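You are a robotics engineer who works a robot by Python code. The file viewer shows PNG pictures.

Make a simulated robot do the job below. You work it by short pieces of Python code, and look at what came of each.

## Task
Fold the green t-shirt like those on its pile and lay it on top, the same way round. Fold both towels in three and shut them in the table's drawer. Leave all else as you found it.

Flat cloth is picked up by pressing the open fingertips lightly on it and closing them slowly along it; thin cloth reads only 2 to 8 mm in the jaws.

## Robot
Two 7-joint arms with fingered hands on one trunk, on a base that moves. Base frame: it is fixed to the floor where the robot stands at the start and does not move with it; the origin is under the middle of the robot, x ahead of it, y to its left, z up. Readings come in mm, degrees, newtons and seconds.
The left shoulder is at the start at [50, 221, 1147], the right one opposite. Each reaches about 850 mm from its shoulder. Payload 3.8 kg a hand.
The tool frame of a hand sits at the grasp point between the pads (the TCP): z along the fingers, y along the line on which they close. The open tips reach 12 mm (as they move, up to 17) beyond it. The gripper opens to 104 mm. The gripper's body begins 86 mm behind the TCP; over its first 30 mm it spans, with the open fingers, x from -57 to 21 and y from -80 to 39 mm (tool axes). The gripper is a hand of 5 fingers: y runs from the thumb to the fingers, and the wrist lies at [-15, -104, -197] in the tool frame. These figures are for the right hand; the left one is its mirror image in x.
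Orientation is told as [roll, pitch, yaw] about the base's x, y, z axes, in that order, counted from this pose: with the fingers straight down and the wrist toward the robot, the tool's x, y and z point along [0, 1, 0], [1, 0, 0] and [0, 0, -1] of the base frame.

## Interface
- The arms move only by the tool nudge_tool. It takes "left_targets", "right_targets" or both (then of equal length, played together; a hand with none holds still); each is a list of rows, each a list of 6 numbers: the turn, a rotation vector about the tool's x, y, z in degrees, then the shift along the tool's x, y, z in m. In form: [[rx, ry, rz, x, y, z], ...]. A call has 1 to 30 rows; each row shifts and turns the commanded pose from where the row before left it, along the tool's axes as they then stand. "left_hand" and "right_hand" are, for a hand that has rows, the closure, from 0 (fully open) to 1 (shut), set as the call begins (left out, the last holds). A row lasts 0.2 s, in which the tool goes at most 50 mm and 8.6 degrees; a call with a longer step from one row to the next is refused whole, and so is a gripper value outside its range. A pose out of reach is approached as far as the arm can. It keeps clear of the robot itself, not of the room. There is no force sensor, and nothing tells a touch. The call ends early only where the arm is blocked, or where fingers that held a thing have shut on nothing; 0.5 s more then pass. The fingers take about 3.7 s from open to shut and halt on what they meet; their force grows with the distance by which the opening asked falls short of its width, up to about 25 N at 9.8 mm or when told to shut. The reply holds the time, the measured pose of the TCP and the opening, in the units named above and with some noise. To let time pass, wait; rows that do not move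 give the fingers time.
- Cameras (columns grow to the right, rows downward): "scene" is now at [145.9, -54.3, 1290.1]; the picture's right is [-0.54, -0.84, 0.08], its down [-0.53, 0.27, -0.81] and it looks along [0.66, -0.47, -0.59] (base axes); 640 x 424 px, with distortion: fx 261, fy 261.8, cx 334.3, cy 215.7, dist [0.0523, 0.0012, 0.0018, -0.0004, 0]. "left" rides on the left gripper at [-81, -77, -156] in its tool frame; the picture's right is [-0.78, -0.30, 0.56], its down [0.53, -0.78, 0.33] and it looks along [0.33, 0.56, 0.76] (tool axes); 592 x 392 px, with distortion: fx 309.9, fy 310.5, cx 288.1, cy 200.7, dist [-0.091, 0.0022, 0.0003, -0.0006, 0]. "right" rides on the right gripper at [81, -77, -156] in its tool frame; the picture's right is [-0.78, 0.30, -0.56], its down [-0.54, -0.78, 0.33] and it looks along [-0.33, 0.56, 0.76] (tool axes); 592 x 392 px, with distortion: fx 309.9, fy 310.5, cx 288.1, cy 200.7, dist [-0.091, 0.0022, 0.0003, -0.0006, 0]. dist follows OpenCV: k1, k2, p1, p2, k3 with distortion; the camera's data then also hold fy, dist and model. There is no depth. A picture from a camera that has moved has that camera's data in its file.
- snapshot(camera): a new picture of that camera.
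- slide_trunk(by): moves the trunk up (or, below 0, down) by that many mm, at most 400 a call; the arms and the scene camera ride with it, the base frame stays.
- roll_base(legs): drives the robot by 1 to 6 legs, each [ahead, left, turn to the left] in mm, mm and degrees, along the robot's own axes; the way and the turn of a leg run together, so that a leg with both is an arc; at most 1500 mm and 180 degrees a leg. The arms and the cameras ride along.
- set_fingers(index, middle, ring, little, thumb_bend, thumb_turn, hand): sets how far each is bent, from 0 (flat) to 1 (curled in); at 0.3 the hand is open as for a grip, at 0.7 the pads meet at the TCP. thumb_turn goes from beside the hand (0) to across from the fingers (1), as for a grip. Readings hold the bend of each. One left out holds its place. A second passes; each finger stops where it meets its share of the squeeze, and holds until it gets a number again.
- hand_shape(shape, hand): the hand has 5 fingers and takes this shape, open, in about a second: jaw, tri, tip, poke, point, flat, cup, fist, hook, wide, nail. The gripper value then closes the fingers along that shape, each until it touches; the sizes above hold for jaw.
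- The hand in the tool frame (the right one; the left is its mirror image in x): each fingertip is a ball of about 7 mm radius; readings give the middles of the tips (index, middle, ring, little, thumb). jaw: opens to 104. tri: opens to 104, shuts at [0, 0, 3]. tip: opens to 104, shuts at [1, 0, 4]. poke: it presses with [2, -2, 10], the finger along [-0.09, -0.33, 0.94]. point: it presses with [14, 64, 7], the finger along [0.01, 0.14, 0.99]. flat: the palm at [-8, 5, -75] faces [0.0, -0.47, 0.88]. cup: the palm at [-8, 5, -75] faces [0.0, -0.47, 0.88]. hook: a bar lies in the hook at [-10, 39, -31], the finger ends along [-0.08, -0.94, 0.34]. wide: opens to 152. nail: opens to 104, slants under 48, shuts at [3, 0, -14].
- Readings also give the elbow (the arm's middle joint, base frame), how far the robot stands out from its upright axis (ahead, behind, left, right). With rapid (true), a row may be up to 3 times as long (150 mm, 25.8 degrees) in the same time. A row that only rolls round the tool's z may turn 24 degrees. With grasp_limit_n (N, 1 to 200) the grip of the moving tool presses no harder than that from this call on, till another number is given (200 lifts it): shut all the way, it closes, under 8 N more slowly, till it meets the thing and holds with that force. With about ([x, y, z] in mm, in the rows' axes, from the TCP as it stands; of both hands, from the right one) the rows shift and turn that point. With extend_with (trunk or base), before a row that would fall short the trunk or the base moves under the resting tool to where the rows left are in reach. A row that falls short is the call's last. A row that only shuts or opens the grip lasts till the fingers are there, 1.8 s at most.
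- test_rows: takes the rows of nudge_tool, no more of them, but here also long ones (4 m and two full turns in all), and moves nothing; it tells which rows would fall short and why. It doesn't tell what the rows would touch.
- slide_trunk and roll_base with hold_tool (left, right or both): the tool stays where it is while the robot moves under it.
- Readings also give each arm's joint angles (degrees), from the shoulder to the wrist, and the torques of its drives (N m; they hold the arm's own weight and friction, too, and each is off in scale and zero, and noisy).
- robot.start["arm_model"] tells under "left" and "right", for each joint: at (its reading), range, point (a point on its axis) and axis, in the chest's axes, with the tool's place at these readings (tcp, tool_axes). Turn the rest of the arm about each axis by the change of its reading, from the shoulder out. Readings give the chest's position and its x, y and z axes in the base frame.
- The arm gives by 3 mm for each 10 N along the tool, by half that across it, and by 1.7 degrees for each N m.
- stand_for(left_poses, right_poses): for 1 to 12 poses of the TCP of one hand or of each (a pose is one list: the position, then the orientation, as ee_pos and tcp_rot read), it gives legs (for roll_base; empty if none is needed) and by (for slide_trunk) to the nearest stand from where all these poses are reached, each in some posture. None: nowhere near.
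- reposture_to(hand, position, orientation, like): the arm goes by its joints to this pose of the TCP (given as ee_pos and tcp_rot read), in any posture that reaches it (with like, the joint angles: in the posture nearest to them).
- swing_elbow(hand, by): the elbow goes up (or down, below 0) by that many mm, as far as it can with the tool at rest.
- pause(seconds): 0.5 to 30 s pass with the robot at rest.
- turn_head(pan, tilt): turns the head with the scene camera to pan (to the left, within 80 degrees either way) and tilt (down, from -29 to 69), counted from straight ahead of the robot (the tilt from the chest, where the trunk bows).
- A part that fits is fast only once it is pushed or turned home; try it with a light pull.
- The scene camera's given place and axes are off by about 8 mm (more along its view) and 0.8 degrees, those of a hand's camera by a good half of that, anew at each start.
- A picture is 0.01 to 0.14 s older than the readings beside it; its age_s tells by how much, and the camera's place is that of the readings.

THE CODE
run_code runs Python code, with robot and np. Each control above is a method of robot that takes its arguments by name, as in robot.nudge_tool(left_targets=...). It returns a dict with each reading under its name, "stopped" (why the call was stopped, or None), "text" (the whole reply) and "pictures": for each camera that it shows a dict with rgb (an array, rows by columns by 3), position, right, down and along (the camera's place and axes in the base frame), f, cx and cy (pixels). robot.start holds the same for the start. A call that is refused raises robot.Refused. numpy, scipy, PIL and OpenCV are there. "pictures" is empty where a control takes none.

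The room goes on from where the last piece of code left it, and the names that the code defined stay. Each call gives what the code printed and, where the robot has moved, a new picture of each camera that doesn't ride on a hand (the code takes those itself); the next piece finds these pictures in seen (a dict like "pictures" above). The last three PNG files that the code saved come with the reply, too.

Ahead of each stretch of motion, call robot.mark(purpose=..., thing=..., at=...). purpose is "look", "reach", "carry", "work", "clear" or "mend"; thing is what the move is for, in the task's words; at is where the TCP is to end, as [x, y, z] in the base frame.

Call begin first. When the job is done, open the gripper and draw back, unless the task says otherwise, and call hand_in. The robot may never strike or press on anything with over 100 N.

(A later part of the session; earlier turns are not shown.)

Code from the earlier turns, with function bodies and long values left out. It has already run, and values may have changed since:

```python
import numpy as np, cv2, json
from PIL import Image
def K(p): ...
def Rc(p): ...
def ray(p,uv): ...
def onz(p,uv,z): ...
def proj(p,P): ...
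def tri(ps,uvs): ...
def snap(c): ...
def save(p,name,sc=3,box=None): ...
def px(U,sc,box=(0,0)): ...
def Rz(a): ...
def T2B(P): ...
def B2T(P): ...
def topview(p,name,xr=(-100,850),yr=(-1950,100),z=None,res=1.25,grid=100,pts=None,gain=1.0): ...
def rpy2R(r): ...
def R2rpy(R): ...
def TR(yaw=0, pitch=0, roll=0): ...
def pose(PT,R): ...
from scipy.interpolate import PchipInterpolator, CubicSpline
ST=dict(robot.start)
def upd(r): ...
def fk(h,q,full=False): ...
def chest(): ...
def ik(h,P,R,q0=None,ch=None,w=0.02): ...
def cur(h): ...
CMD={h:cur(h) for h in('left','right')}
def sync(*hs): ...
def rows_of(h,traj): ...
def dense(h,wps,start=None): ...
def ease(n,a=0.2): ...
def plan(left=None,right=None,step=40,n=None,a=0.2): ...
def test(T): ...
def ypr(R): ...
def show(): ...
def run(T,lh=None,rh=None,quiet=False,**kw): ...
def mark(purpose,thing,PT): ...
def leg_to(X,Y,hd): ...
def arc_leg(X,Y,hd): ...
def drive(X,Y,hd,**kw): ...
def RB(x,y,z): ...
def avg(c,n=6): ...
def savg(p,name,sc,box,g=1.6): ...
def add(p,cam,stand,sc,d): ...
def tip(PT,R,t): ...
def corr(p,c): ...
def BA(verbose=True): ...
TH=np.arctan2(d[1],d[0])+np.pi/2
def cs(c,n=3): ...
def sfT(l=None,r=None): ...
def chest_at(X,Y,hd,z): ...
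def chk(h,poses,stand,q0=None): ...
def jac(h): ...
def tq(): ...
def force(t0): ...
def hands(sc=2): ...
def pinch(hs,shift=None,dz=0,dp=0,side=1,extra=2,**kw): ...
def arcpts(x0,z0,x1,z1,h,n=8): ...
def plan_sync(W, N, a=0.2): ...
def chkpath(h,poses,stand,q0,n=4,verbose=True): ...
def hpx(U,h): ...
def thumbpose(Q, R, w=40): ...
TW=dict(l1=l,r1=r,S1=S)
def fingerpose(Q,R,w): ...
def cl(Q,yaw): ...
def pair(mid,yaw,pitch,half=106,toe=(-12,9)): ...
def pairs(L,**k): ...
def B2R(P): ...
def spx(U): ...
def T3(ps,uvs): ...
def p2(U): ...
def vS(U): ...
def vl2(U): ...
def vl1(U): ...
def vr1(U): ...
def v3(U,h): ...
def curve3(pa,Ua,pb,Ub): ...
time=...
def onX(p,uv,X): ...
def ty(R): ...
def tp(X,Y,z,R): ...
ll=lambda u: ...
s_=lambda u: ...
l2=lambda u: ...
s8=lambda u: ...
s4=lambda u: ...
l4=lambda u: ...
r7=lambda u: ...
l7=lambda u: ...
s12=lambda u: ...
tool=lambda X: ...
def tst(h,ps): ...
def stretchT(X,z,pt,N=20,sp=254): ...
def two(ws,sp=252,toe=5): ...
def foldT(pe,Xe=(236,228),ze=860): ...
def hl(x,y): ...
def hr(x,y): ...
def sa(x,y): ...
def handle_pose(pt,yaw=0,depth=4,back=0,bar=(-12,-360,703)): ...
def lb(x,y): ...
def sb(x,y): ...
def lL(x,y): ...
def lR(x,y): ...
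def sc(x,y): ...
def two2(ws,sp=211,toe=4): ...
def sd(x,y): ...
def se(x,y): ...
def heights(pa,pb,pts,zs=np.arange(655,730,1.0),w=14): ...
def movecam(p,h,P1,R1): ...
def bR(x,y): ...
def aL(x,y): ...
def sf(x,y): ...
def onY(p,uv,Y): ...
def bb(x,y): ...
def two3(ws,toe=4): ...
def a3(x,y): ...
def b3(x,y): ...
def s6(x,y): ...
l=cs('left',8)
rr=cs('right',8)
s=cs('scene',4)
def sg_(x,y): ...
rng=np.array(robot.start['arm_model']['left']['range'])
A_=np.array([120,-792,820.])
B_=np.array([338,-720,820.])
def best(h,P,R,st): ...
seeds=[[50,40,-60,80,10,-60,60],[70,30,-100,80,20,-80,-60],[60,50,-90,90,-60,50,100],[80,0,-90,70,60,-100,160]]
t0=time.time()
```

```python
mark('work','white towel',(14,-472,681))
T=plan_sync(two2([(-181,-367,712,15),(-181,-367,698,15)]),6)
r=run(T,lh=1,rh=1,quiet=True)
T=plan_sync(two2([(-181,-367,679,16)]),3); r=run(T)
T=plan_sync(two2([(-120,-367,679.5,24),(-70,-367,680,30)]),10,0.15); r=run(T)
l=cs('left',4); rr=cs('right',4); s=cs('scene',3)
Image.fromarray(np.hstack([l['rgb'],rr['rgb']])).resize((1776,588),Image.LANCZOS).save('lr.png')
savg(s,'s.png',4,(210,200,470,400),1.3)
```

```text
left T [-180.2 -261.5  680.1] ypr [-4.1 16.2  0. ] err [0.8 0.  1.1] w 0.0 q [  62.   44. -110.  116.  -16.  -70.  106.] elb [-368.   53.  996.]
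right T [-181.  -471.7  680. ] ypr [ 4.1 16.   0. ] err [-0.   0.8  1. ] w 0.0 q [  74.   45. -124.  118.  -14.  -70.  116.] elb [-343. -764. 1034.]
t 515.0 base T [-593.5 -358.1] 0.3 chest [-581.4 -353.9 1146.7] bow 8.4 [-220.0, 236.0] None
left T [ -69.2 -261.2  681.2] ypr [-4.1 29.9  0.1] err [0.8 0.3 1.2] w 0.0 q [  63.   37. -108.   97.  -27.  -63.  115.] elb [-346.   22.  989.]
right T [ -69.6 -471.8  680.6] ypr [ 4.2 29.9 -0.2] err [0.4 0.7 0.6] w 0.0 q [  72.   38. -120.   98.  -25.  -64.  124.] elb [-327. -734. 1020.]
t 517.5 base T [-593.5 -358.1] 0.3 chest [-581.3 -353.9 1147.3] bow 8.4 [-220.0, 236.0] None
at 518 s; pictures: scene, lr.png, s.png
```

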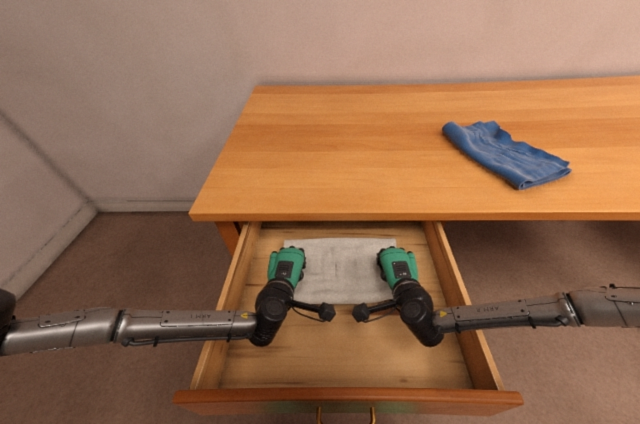

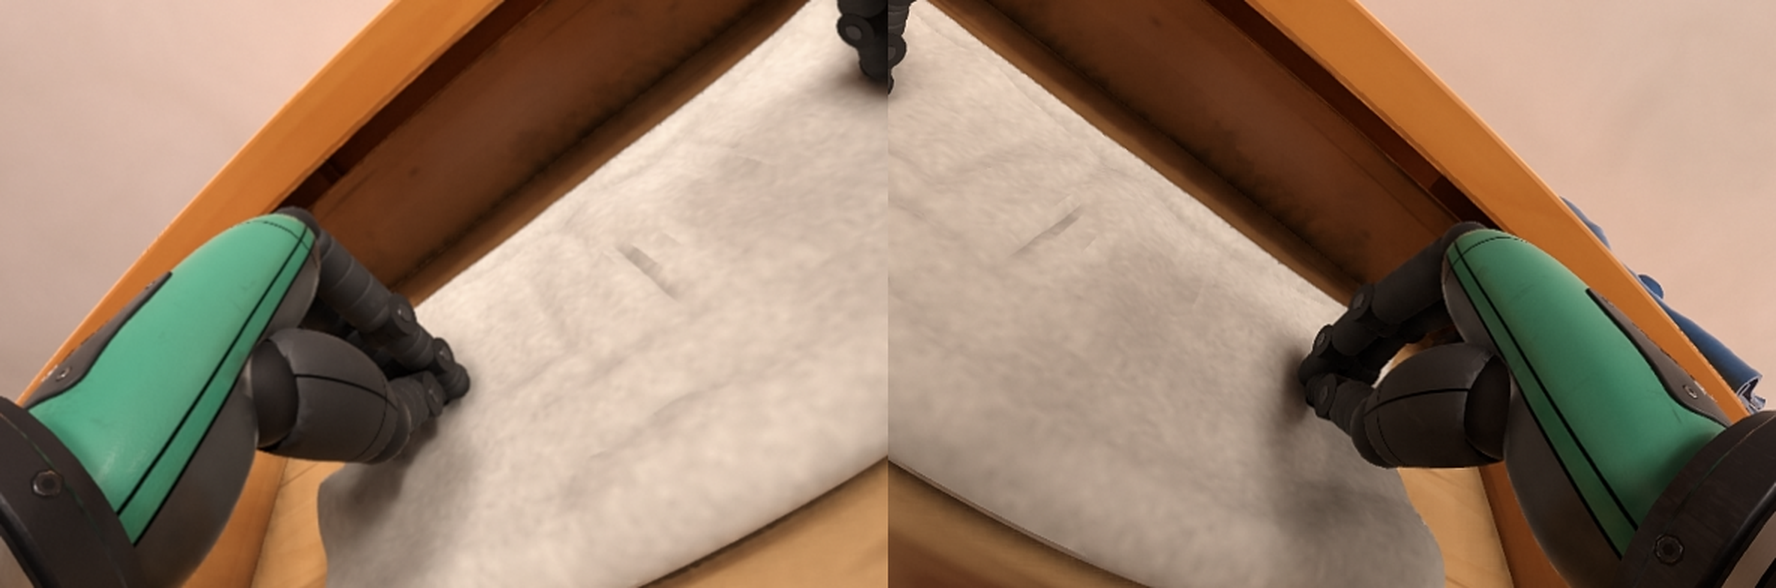

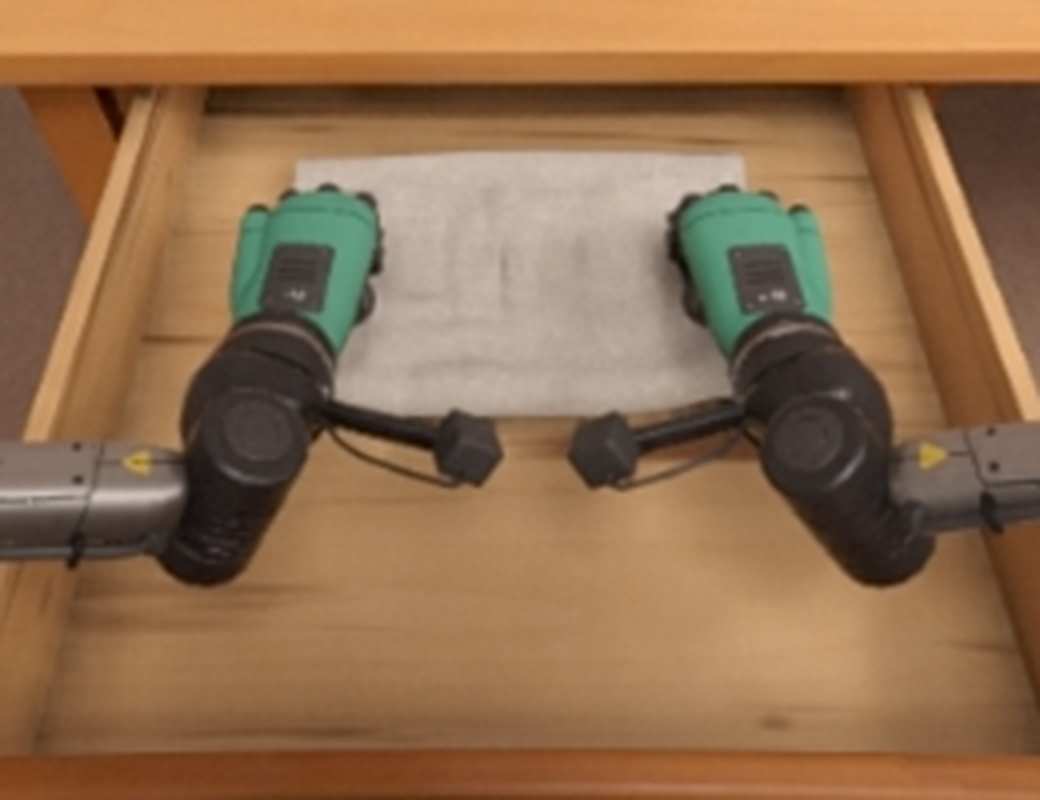

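```python
T=plan_sync(two2([(-25,-367,680.5,37),(18,-367,681.5,43)]),10,0.2)
r=robot.test_rows(**{h+'_targets':rows_of(h,T[h]) for h in T}); print(r['text'][:300].split('\n')[0])
if 'every row' in r['text']:
    r=run(T)
    l=cs('left',4); rr=cs('right',4); s=cs('scene',3)
    Image.fromarray((255*(np.hstack([l['rgb'],rr['rgb']])/255.)**(1/1.3)).astype(np.uint8)).resize((1776,588),Image.LANCZOS).save('lr.png')
    savg(s,'s.png',4,(210,200,470,400),1.3)
```

```text
every row is in reach
left T [  18.8 -261.2  681.8] ypr [-4.  42.9 -0.2] err [0.8 0.3 0.3] w 0.0 q [  61.   27. -106.   74.  -42.  -58.  129.] elb [-332.  -24.  970.]
right T [  18.2 -471.8  682.2] ypr [ 3.9 43.1  0.3] err [0.2 0.7 0.7] w 0.0 q [  69.   28. -119.   76.  -37.  -62.  137.] elb [-313. -690.  997.]
t 522.2 base T [-593.5 -358.1] 0.3 chest [-581.1 -353.9 1147.4] bow 8.4 [-220.0, 236.0] None
at 523 s; pictures: scene, lr.png, s.png
```

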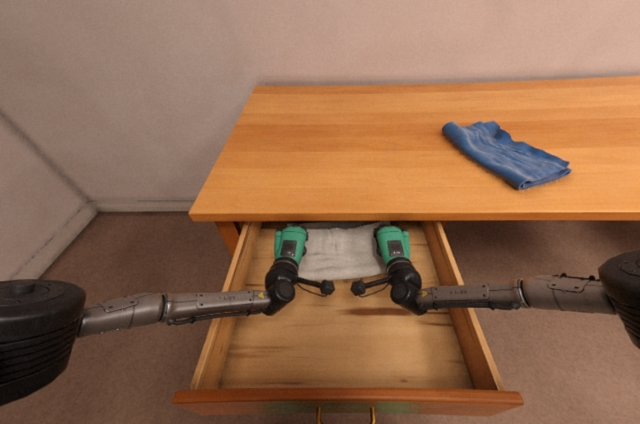

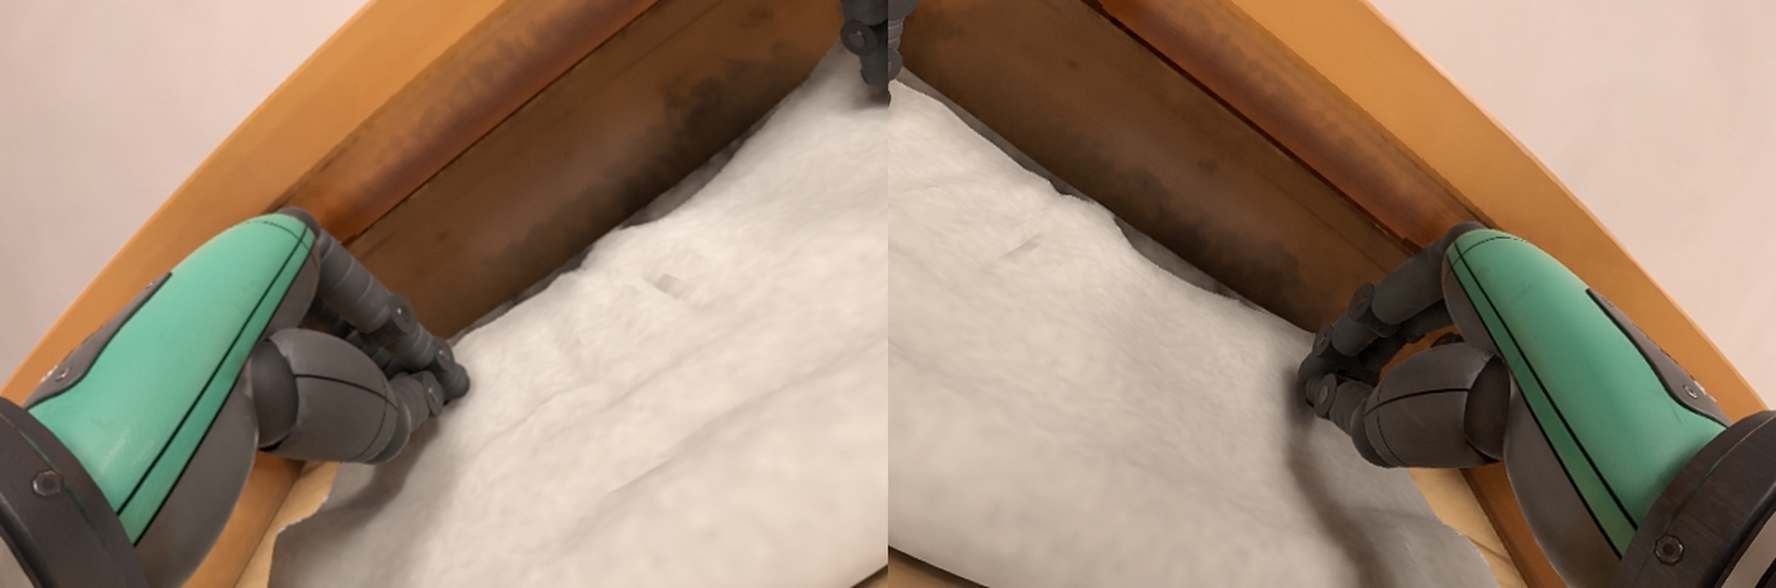

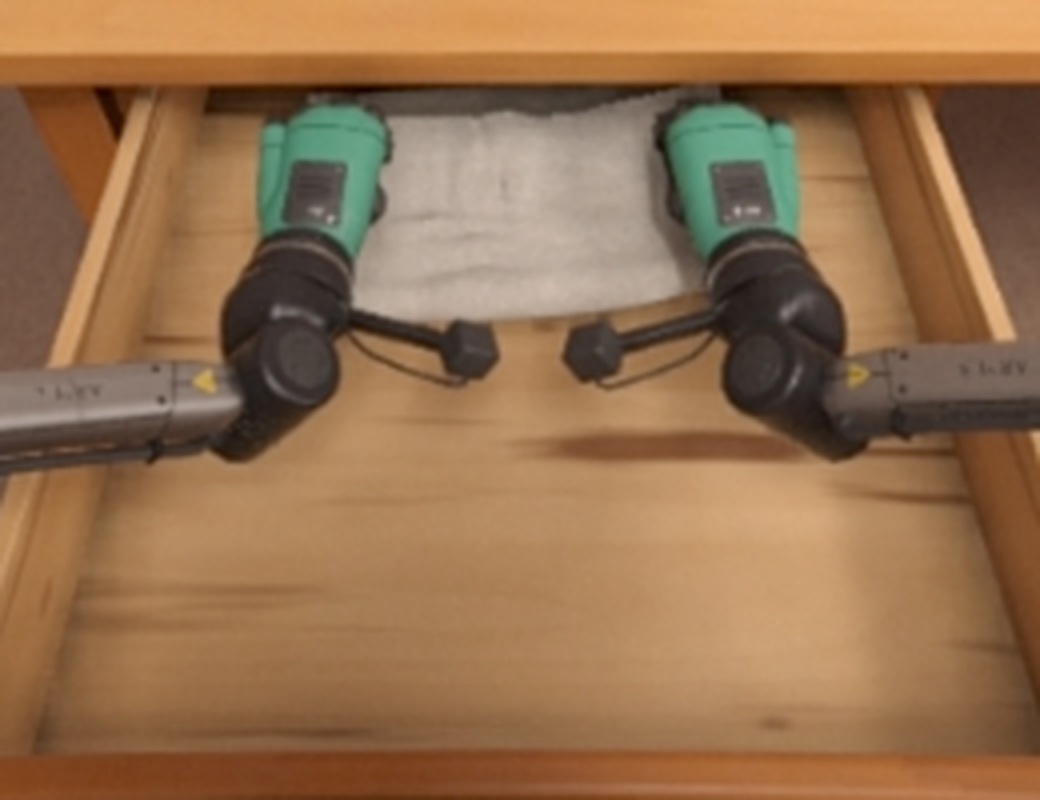

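```python
W={'left':[((15,-261,698),TR(-4,43)),((-55,-255,722),TR(-6,34)),((-80,-225,765),TR(-25,28)),((-80,-147,780),TR(-72,27))],
   'right':[((15,-472,698),TR(4,43)),((-55,-474,722),TR(4,34)),((-85,-490,780),TR(4,26)),((-80,-530,890),TR(4,15))]}
T=plan_sync(W,16); r=robot.test_rows(**{h+'_targets':rows_of(h,T[h]) for h in T}); print(r['text'][:300].split('\n')[0])
if 'every row' in r['text']:
    mark('clear','white towel',T['right'][-1][0])
    r=run(T)
    l=cs('left',10); rr=cs('right',6); s=cs('scene',6); TW['d4']=(s,l,rr)
    savg(l,'a.png',3,(200,100,592,392),1.3); savg(rr,'b.png',2,(0,100,592,392),1.2); savg(s,'s.png',5,(240,205,440,305),1.4)
```

```text
every row is in reach
left T [ -79.7 -146.6  780.7] ypr [-71.8  27.2  -0.2] err [0.3 0.4 0.7] w 0.0 q [ 41.  56. -48.  82. -49.  53.  92.] elb [-432.   99. 1000.]
right T [ -80.  -530.   890.1] ypr [ 4.  15.2  0.2] err [0.  0.  0.1] w 0.0 q [ 106.   65. -115.  129.   26.  -57.   86.] elb [-391. -827. 1149.]
t 528.4 base T [-593.5 -358.1] 0.3 chest [-581.1 -353.9 1147.2] bow 8.4 [-220.0, 236.0] None
at 528 s; pictures: scene, a.png, b.png, s.png
```

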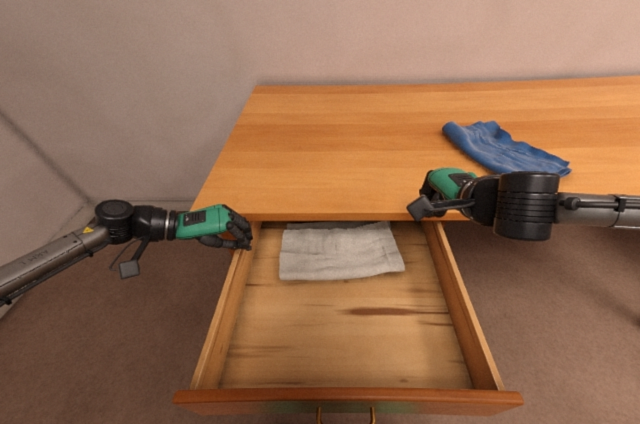

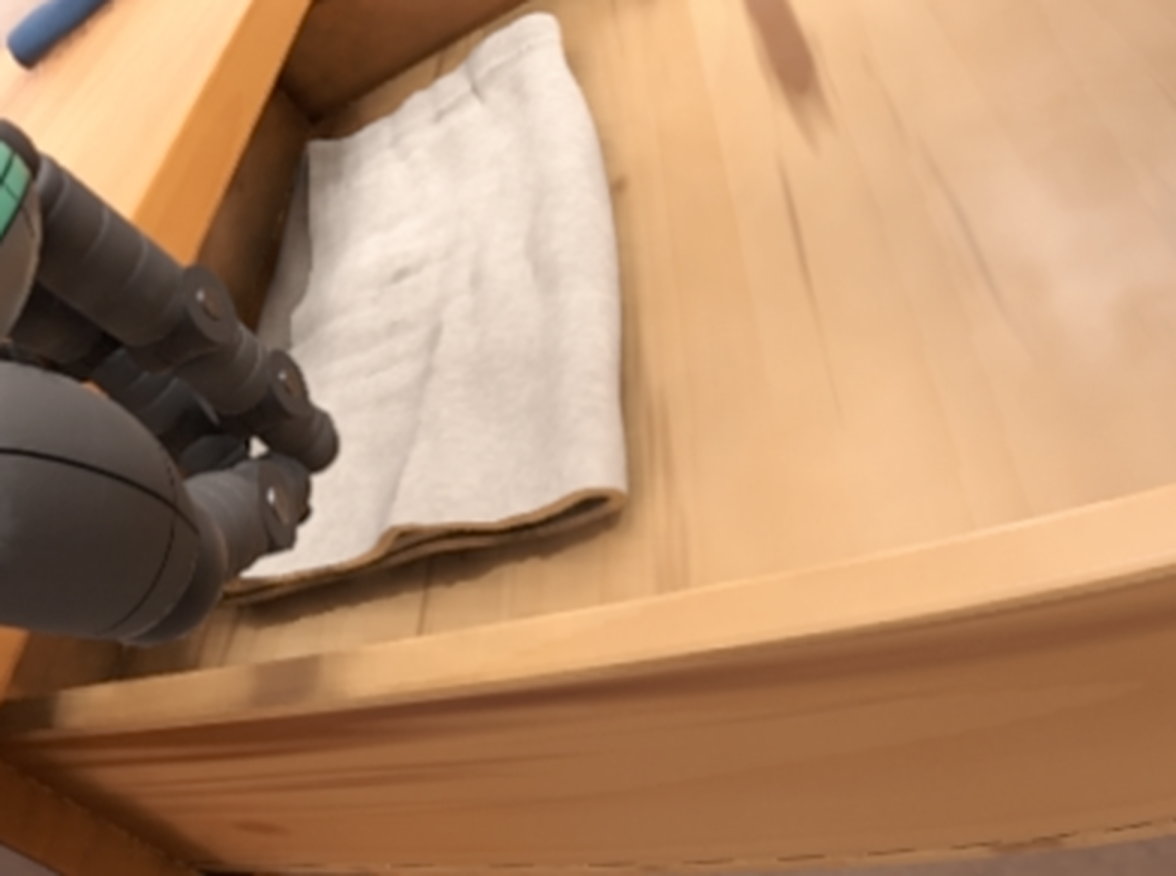

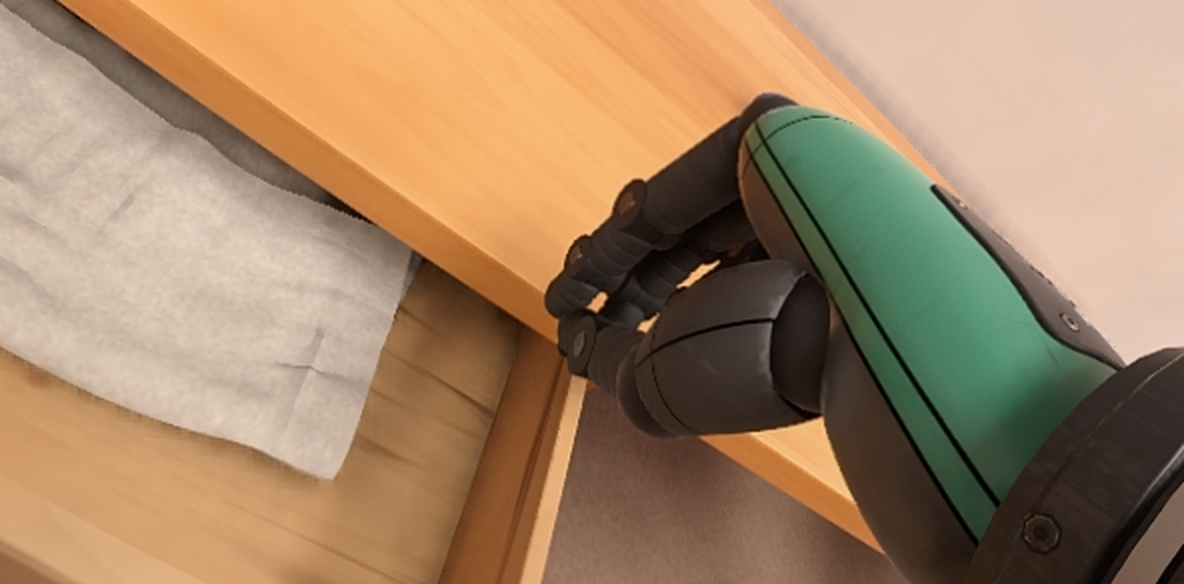

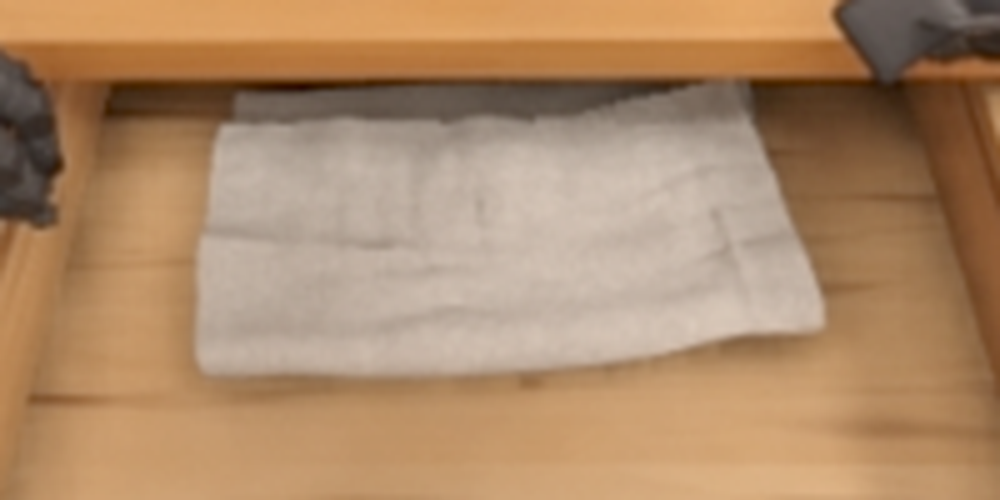

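```python
def s5(x,y): return (240+x/5-0.4,205+y/5-0.4)
def b2(x,y): return (x/2-0.25,100+y/2-0.25)
print('near',B2T(onz(s,np.array([s5(202,374),s5(450,376),s5(650,358),s5(822,328)]),668)).round(0).tolist())
print('flap',B2T(onz(s,np.array([s5(220,126),s5(400,120),s5(560,115),s5(715,86)]),680)).round(0).tolist())
print('far',B2T(onz(s,np.array([s5(237,95),s5(450,85),s5(748,85)]),675)).round(0).tolist())
print('flap R corner',T3([l,rr,s],[aL(309,142),b2(413,250),s5(730,84)]))
print('flap edge rr',B2T(onz(rr,np.array([b2(30,5),b2(160,120),b2(300,198),b2(400,238)]),682)).round(0).tolist())
print('flap edge l',B2T(onz(l,np.array([aL(311,150),aL(311,260),aL(293,330)]),682)).round(0).tolist(),'far l',B2T(onz(l,np.array([aL(303,160),aL(280,260),aL(258,335)]),675)).round(0).tolist())
savg(l,'a.png',7,(260,245,425,310),1.5)
topview(s,'t.png',xr=(0,500),yr=(-1100,-600),z=815,res=0.6,grid=50,gain=1.3)
```

```text
near [[-103.0, -212.0, 668.0], [-105.0, -337.0, 668.0], [-95.0, -438.0, 668.0], [-77.0, -527.0, 668.0]]
flap [[49.0, -202.0, 680.0], [53.0, -305.0, 680.0], [56.0, -398.0, 680.0], [78.0, -491.0, 680.0]]
far [[77.0, -207.0, 675.0], [84.0, -334.0, 675.0], [84.0, -512.0, 675.0]]
flap R corner (array([  71.1, -499.6,  689.8]), [0.3, 2.0, 2.2])
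flap edge rr [[63.0, -225.0, 682.0], [50.0, -330.0, 682.0], [61.0, -423.0, 682.0], [80.0, -491.0, 682.0]]
flap edge l [[77.0, -506.0, 682.0], [47.0, -384.0, 682.0], [45.0, -333.0, 682.0]] far l [[92.0, -515.0, 675.0], [81.0, -411.0, 675.0], [79.0, -352.0, 675.0]]
at 528 s; pictures: a.png, t.png
```

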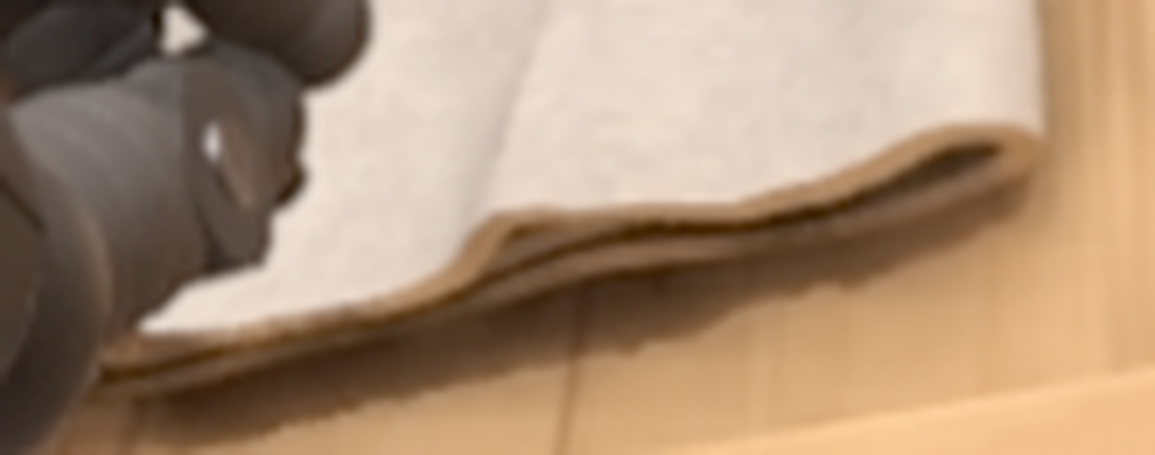

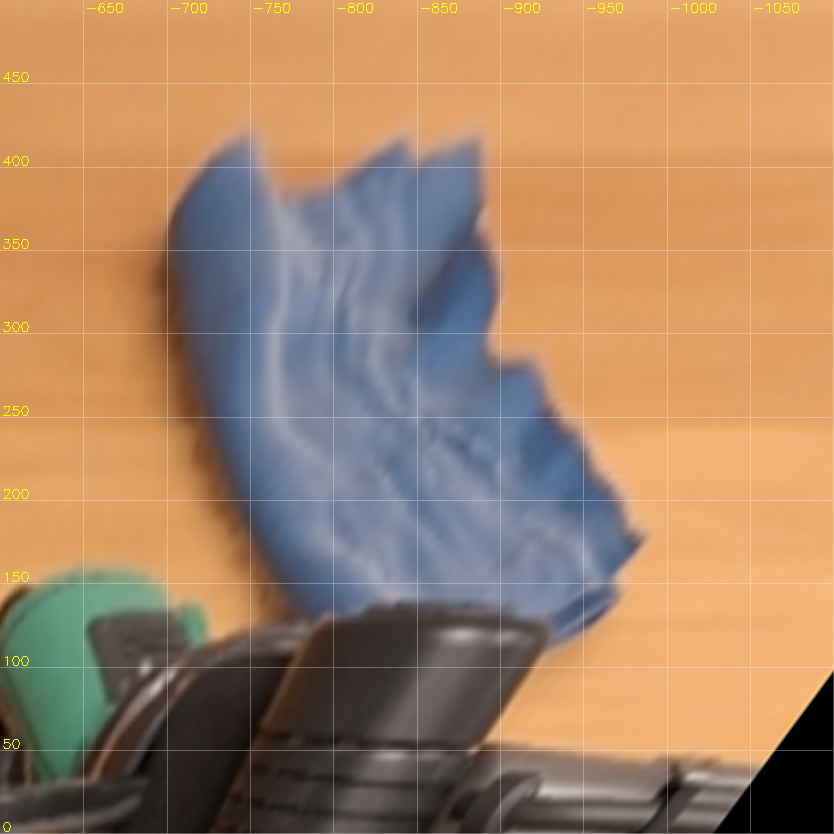

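```python
from scipy.optimize import minimize_scalar
def swing(path,th0=18,n=60):
    # plate in its own axes: u along the fold (0 at pin, far end +50), v inward (away from the fold)
    U,V=np.meshgrid(np.linspace(-260,50,21),np.linspace(-30,135,12)); U=U.ravel();V=V.ravel()
    path=np.array(path,float); s_=np.r_[0,np.cumsum(np.linalg.norm(np.diff(path,axis=0),axis=1))]; f=PchipInterpolator(s_,path)
    th=np.radians(th0); P=path[0]; out=[]
    def pts(P,th): return P+np.outer(U,[np.cos(th),np.sin(th)])+np.outer(V,[np.sin(th),-np.cos(th)])
    for t in np.linspace(0,s_[-1],n)[1:]:
        Q=f(t); a=pts(P,th)
        th=minimize_scalar(lambda x:np.linalg.norm(pts(Q,x)-a,axis=1).sum(),bounds=(th-.2,th+.2),method='bounded').x; P=Q
        c=pts(P,th); out.append((t,P.copy(),np.degrees(th),c[0].copy(),c[-21].copy()))
    return out
for path in([(335,-735),(325,-640),(270,-550),(200,-500)],[(335,-735),(310,-650),(250,-590),(170,-560)]):
    for t,P,th,c0,c1 in swing(path)[9::10]+swing(path)[-1:]: print(round(t),P.round(0),round(th),'near fold corner',c0.round(0),'near outer',c1.round(0))
    print()
qL=ST['left_joint angles']
for st in((-310,-900,-10,1146),(-280,-900,0,1146)):
    print(st); chkpath('left',[((250,-600,950),TR(-75,20)),((333,-722,820),TR(-82,12)),((310,-640,840),TR(-65,18)),((250,-580,840),TR(-45,18)),((170,-550,835),TR(-25,18))],st,qL)
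    chkpath('right',[((100,-790,820),TR(-20,12))],st,[60,35,-65,100,20,-60,50])
```

```text
49 [ 332. -685.] 29 near fold corner [  89. -783.] near outer [ 168. -928.]
97 [ 325. -638.] 38 near fold corner [ 100. -773.] near outer [ 201. -904.]
146 [ 305. -594.] 48 near fold corner [ 109. -767.] near outer [ 231. -878.]
195 [ 274. -555.] 59 near fold corner [ 115. -762.] near outer [ 257. -847.]
243 [ 239. -523.] 70 near fold corner [ 120. -756.] near outer [ 275. -814.]
287 [ 200. -500.] 80 near fold corner [ 124. -751.] near outer [ 287. -780.]

44 [ 326. -690.] 29 near fold corner [  84. -788.] near outer [ 163. -933.]
88 [ 310. -651.] 39 near fold corner [  88. -789.] near outer [ 191. -918.]
132 [ 284. -616.] 49 near fold corner [  91. -793.] near outer [ 216. -901.]
176 [ 248. -589.] 60 near fold corner [  94. -800.] near outer [ 237. -882.]
219 [ 210. -571.] 71 near fold corner [  97. -807.] near outer [ 253. -860.]
259 [ 170. -560.] 81 near fold corner [ 101. -813.] near outer [ 264. -837.]

(-310, -900, -10, 1146)
left [ 250. -600.  950.] [-75.  20.  -0.] q [ 50.  80. -40.  81. -43.  72. 103.] e 0.0 0.0 elb [-107. -423. 1102.]
left [ 333. -722.  820.] [-82.  12.   0.] q [ 64.  46. -53.  54. -67.  72. 100.] e 0.0 0.0 elb [   4. -535. 1031.]
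left [ 310. -640.  840.] [-65.  18.   0.] q [ 49.  65. -45.  72. -54.  57. 105.] e 0.0 0.0 elb [ -68. -458. 1046.]
left [ 250. -580.  840.] [-45.  18.   0.] q [ 33.  92. -50.  96. -29.  27. 102.] e 0.0 0.0 elb [-146. -407. 1136.]
left [ 170. -550.  835.] [-25.  18.   0.] q [ 62. 110. -90. 119.  -2.   3.  83.] e 0.0 0.0 elb [-227. -401. 1183.]
right [ 100. -790.  820.] [-20.  12.  -0.] q [  50.  -11.  -83.   92.  -10. -109.   87.] e 0.0 0.0 elb [  -97. -1074.   931.]
(-280, -900, 0, 1146)
left [ 250. -600.  950.] [-75.  20.  -0.] q [ 60.  66. -45.  81. -53.  75. 108.] e 0.0 0.0 elb [-106. -421. 1071.]
left [ 333. -722.  820.] [-82.  12.   0.] q [ 69.  34. -58.  52. -70.  72. 100.] e 0.0 0.0 elb [   3. -536. 1028.]
left [ 310. -640.  840.] [-65.  18.   0.] q [ 57.  53. -50.  71. -62.  60. 109.] e 0.0 0.0 elb [ -70. -458. 1027.]
left [ 250. -580.  840.] [-45.  18.   0.] q [ 42.  78. -49.  96. -56.  34. 121.] e 0.0 0.0 elb [-165. -398. 1081.]
left [ 170. -550.  835.] [-25.  18.   0.] q [ 34. 102. -59. 119. -47.   2. 129.] e 0.0 0.0 elb [-228. -388. 1177.]
right [ 100. -790.  820.] [-20.  12.  -0.] q [  30.   -7.  -70.  102.  -34. -112.   75.] e 0.1 0.0 elb [ -112. -1056.   878.]
at 528 s; pictures: none, as the robot has not moved
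```

```python
for st in((-310,-880,0,1146),(-300,-880,8,1146)):
    print(st); chkpath('left',[((200,-600,930),TR(-75,20)),((333,-722,820),TR(-82,12)),((310,-650,835),TR(-62,18)),((250,-590,835),TR(-38,18)),((150,-555,830),TR(-10,18)),((130,-555,990),TR(-5,16))],st,qL)
    chkpath('right',[((60,-800,900),TR(0,14)),((110,-765,820),TR(-4,12)),((120,-765,822),TR(-4,18)),((120,-765,990),TR(4,16))],st,[60,35,-65,100,20,-60,50])
```

```text
(-310, -880, 0, 1146)
left [ 200. -600.  930.] [-75.  20.  -0.] q [ 54.  69. -44.  88. -52.  69. 108.] e 0.0 0.0 elb [-155. -393. 1070.]
left [ 333. -722.  820.] [-82.  12.   0.] q [ 75.  24. -59.  35. -70.  75.  95.] e 0.1 0.0 elb [   3. -564. 1042.]
left [ 310. -650.  835.] [-62.  18.   0.] q [ 60.  47. -53.  67. -66.  56. 113.] e 0.0 0.0 elb [ -77. -460. 1021.]
left [ 250. -590.  835.] [-38.  18.   0.] q [ 48.  73. -56.  97. -75.  27. 143.] e 0.0 0.0 elb [-174. -387. 1067.]
left [ 150. -555.  830.] [-10.  18.   0.] q [ -11.   25.   20.  127. -139.   58.  169.] e 0.0 0.0 elb [-318. -528.  885.]
left [ 130. -555.  990.] [-5. 16.  0.] q [  20.   11.   28.  140. -149.  104.  169.] e 0.0 0.0 elb [-177. -590.  867.]
right [  60. -800.  900.] [ 0. 14.  0.] q [  80.   11.  -93.  125.   21. -112.  101.] e 0.1 0.1 elb [   19. -1126.  1044.]
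right [ 110. -765.  820.] [-4. 12.  0.] q [  75.    5.  -98.  105.   17. -100.  103.] e 0.0 0.0 elb [   10. -1095.  1019.]
right [ 120. -765.  822.] [-4. 18. -0.] q [  76.    4. -101.  104.   12. -101.  105.] e 0.0 0.0 elb [   11. -1091.  1021.]
right [ 120. -765.  990.] [ 4. 16.  0.] q [  88.    7.  -81.  115.   29. -107.   89.] e 0.0 0.0 elb [   32. -1108.  1092.]
(-300, -880, 8, 1146)
left [ 200. -600.  930.] [-75.  20.  -0.] q [ 63.  57. -50.  83. -57.  73. 110.] e 0.0 0.0 elb [-155. -402. 1052.]
left [ 333. -722.  820.] [-82.  12.   0.] q [ 82.   5. -61.  12. -70.  78.  85.] e 3.2 0.8 elb [   4. -616. 1069.]
left [ 310. -650.  835.] [-62.  18.   0.] q [ 66.  35. -57.  59. -68.  59. 111.] e 0.0 0.0 elb [ -79. -475. 1020.]
left [ 250. -590.  835.] [-38.  18.   0.] q [ 56.  61. -60.  93. -81.  33. 145.] e 0.0 0.0 elb [-181. -395. 1040.]
left [ 150. -555.  830.] [-10.  18.   0.] q [  -2.   25.    9.  124. -141.   59.  169.] e 0.0 0.0 elb [-316. -528.  877.]
left [ 130. -555.  990.] [-5. 16.  0.] q [  24.    8.   17.  137. -152.  102.  169.] e 0.0 0.0 elb [-184. -588.  870.]
right [  60. -800.  900.] [ 0. 14.  0.] q [  93.   15. -101.  131.   35. -112.  119.] e 0.1 0.1 elb [   75. -1098.  1108.]
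right [ 110. -765.  820.] [-4. 12.  0.] q [  87.    9. -107.  112.   29. -101.  119.] e 0.0 0.0 elb [   69. -1072.  1075.]
right [ 120. -765.  822.] [-4. 18. -0.] q [  88.    8. -110.  111.   25. -103.  121.] e 0.0 0.0 elb [   68. -1063.  1076.]
right [ 120. -765.  990.] [ 4. 16.  0.] q [ 102.   16.  -91.  122.   42. -105.  104.] e 0.0 0.0 elb [   76. -1101.  1158.]
at 528 s; pictures: none, as the robot has not moved
```

```python
T=plan(left=[((-80,-140,850),TR(-72,24)),((-45,-125,930),TR(-72,18))],step=35)
r=robot.test_rows(left_targets=rows_of('left',T['left'])); print(r['text'][:300].split('\n')[0])
if 'every row' in r['text']:
    mark('reach','blue towel',(333,-722,820))
    r=run(T,lh=1-50/104,quiet=True)
    upd(robot.roll_base(legs=[[0,-530,0],[290,0,-3]])); sync(); show()
    upd(robot.turn_head(pan=0,tilt=38))
    s=cs('scene',6); l=cs('left',6); rr=cs('right',6)
    Image.fromarray(np.hstack([l['rgb'],rr['rgb']])).resize((1776,588),Image.LANCZOS).save('lr.png')
    topview(s,'t.png',xr=(0,500),yr=(-1100,-600),z=815,res=0.6,grid=50,gain=1.3)
```

```text
every row is in reach
left T [ 257.9 -692.7  931.2] ypr [-74.9  18.4   0.2] err [0. 0. 0.] w 49.8 q [ 62.  60. -50.  86. -61.  64. 118.] elb [ -85. -438. 1060.]
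right T [  201.1 -1095.3   890. ] ypr [ 0.9 15.3  0.1] err [0. 0. 0.] w 0.0 q [ 106.   65. -115.  129.   26.  -57.   86.] elb [ -125. -1377.  1149.]
t 536.0 base T [-303.6 -893.7] -2.7 chest [-290.1 -892.9 1147.1] bow 8.4 [-220.0, 236.0] None
at 537 s; pictures: scene, lr.png, t.png
```

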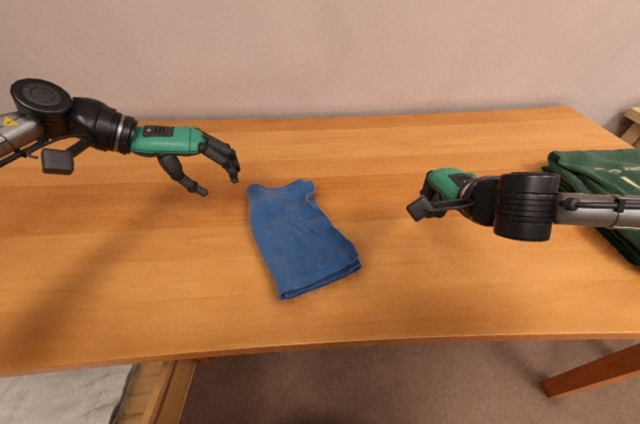

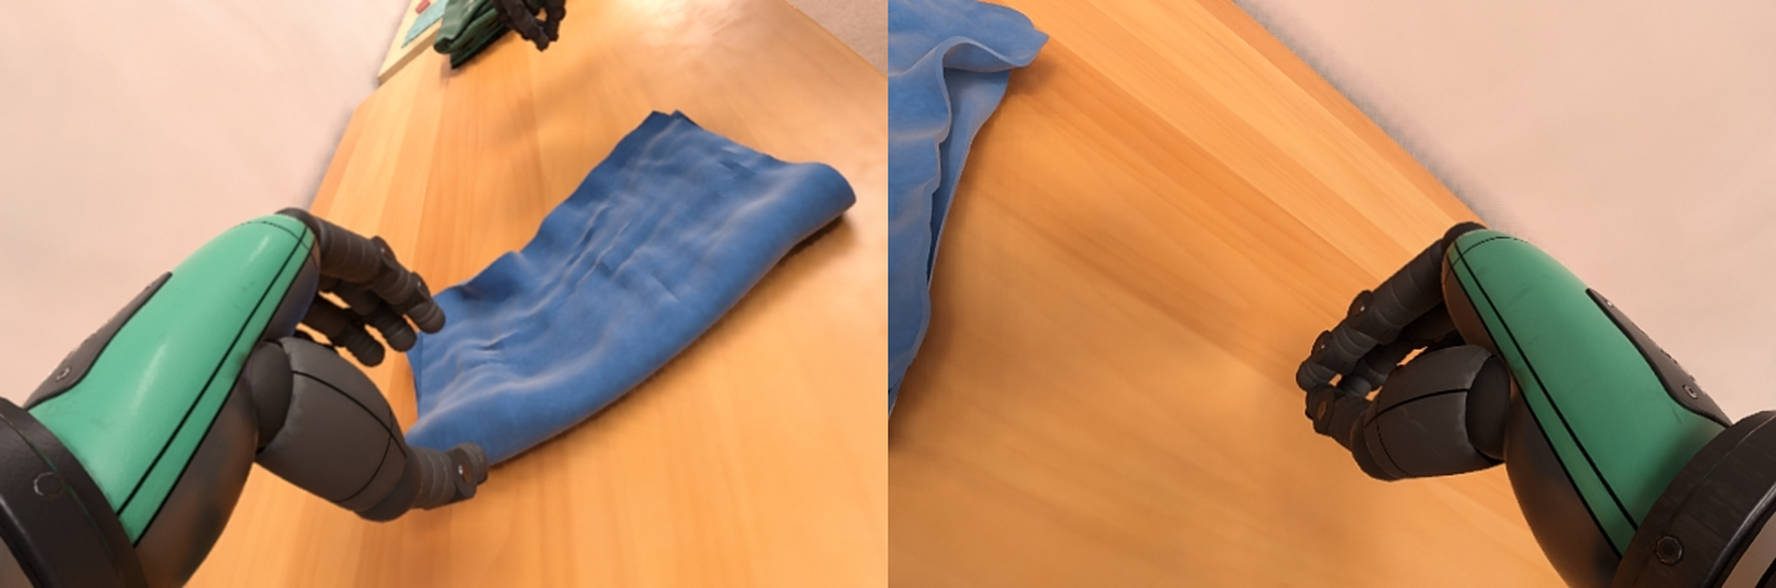

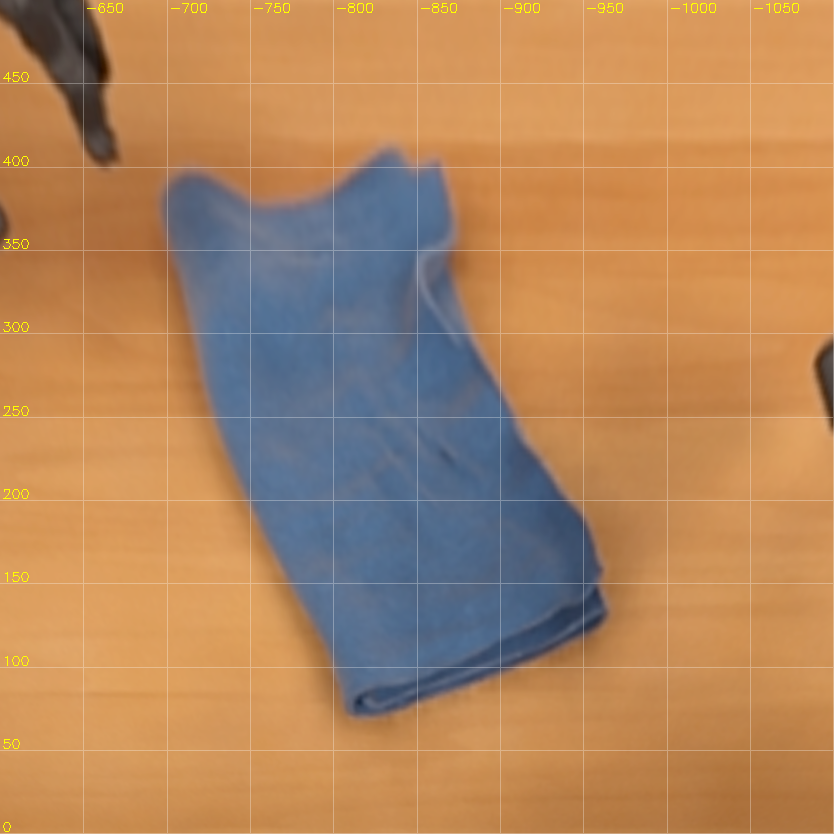

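```python
TW['b1']=(s,l,rr)
savg(s,'s.png',7,(235,170,375,310),1.6)
print(B2T(onz(l,np.array([lL(492,465),lL(560,432),lL(640,382),lL(720,316),lL(790,252),lL(853,206)]),811)).round(0).tolist())
pts=[(330,-730),(330,-750),(330,-770),(300,-740),(300,-760),(300,-790),(250,-770),(200,-790),(150,-810)]
print(list(zip(pts,heights(l,s,pts,zs=np.arange(800,850,1.0),w=14))))
```

```text
[[309.0, -710.0, 811.0], [261.0, -722.0, 811.0], [209.0, -740.0, 811.0], [157.0, -766.0, 811.0], [111.0, -792.0, 811.0], [72.0, -806.0, 811.0]]
[((330, -730), (np.float64(836.0), 0.66)), ((330, -750), (np.float64(817.0), 0.37)), ((330, -770), (np.float64(812.0), 0.37)), ((300, -740), (np.float64(836.0), 0.35)), ((300, -760), (np.float64(835.0), 0.19)), ((300, -790), (np.float64(820.0), 0.34)), ((250, -770), (np.float64(848.0), 0.44)), ((200, -790), (np.float64(828.0), 0.3)), ((150, -810), (np.float64(819.0), 0.34))]
at 537 s; pictures: s.png
```

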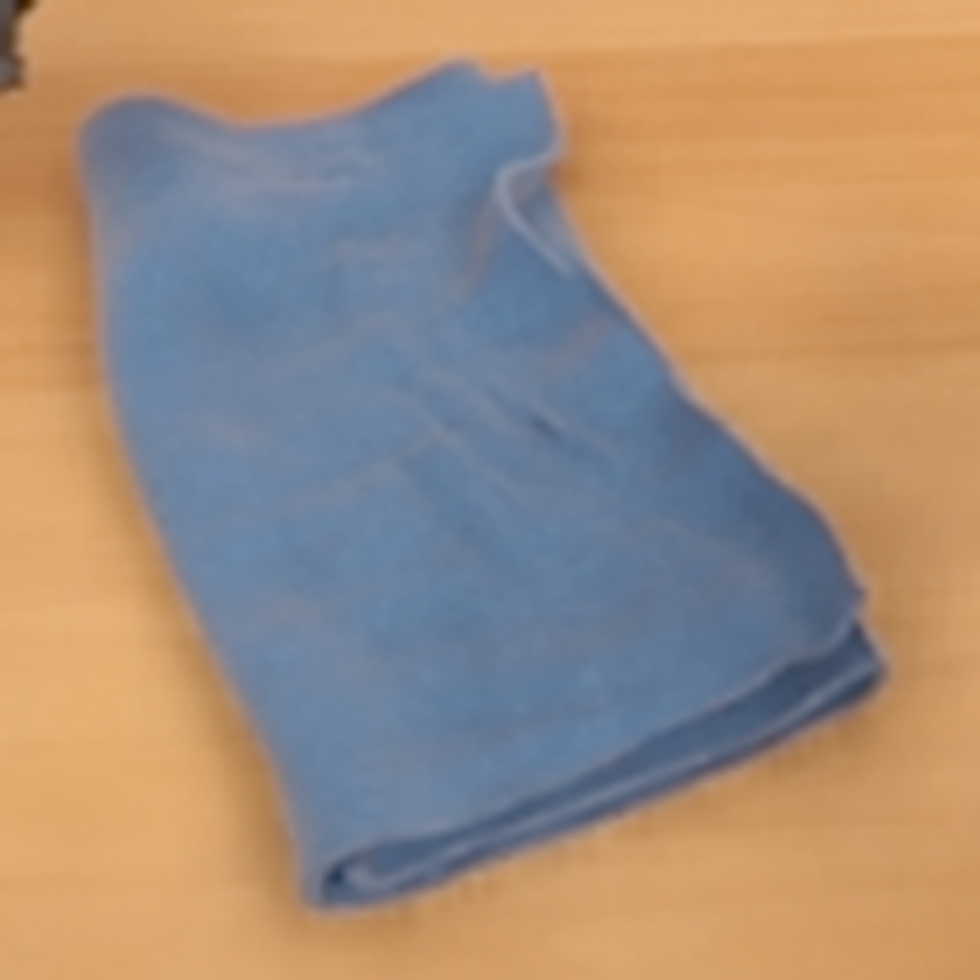

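```python
RB_=TR(-77,11)
WL=[thumbpose((312,-686,855),RB_,46),thumbpose((318,-689,809),RB_,46)]
Tl=plan(left=WL,step=25)
A=Rz(-TH)@RB_; Qf=WL[-1][0]+A@[0,30.5,4]; print(Qf)
Pp=fingerpose(Qf,TR(-77,19),8); print(Pp[0])
def swingW(P0):
    return [(P0+[0,12,10],TR(-75,19)),(np.array([300,-660,836]),TR(-60,19)),(np.array([245,-596,836]),TR(-38,19)),(np.array([150,-560,832]),TR(-10,19))]
keep=CMD['left']; CMD['left']=Pp; Ts=plan(left=swingW(Pp[0]),step=22); CMD['left']=keep
rows=Tl['left'][1::2]+[Tl['left'][-1],Pp]+Ts['left']+[(np.array([150,-560,985.]),TR(-5,16))]
r=robot.test_rows(left_targets=rows_of('left',rows)); print(len(rows),len(Ts['left']),r['text'][:400].split('\n')[0])
```

```text
[ 331.5 -747.5  819.7]
[ 328.8 -735.7  819.7]
23 17 every row is in reach
at 537 s; pictures: scene
```

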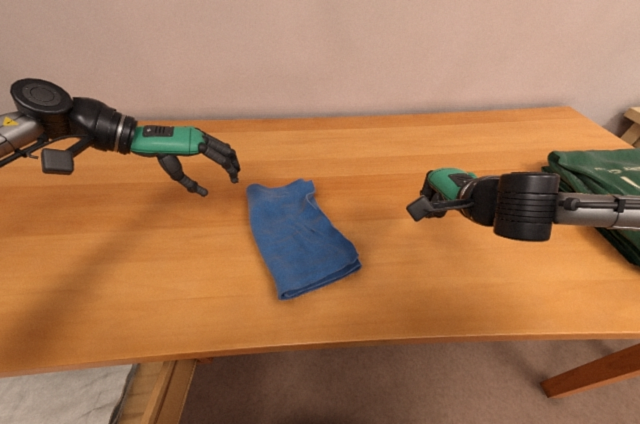

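```python
WL=[thumbpose((305,-688,855),RB_,46),thumbpose((311,-691,809),RB_,46)]
T=plan(left=WL,step=22)
mark('reach','blue towel',T['left'][-1][0])
r=run(T,lh=1-46/104)
l=cs('left',4); s=cs('scene',3); savg(l,'a.png',3,(180,100,592,392),1.2); savg(s,'s.png',5,(180,130,390,310),1.4)
```

```text
left T [ 318.3 -719.7  819.5] ypr [-77.   11.2  -0. ] err [ 0.6 -0.1  1.7] w 46.7 q [ 66.  40. -58.  59. -70.  66. 107.] elb [ -20. -517. 1028.]
right T [  201.3 -1095.6   890.1] ypr [ 0.9 15.3  0.1] err [ 0.2 -0.3  0.1] w 0.0 q [ 106.   65. -115.  129.   26.  -57.   86.] elb [ -124. -1376.  1149.]
t 538.8 base T [-303.5 -893.7] -2.7 chest [-289.9 -893.2 1147.5] bow 8.4 [-220.0, 236.0] None
at 539 s; pictures: scene, a.png, s.png
```

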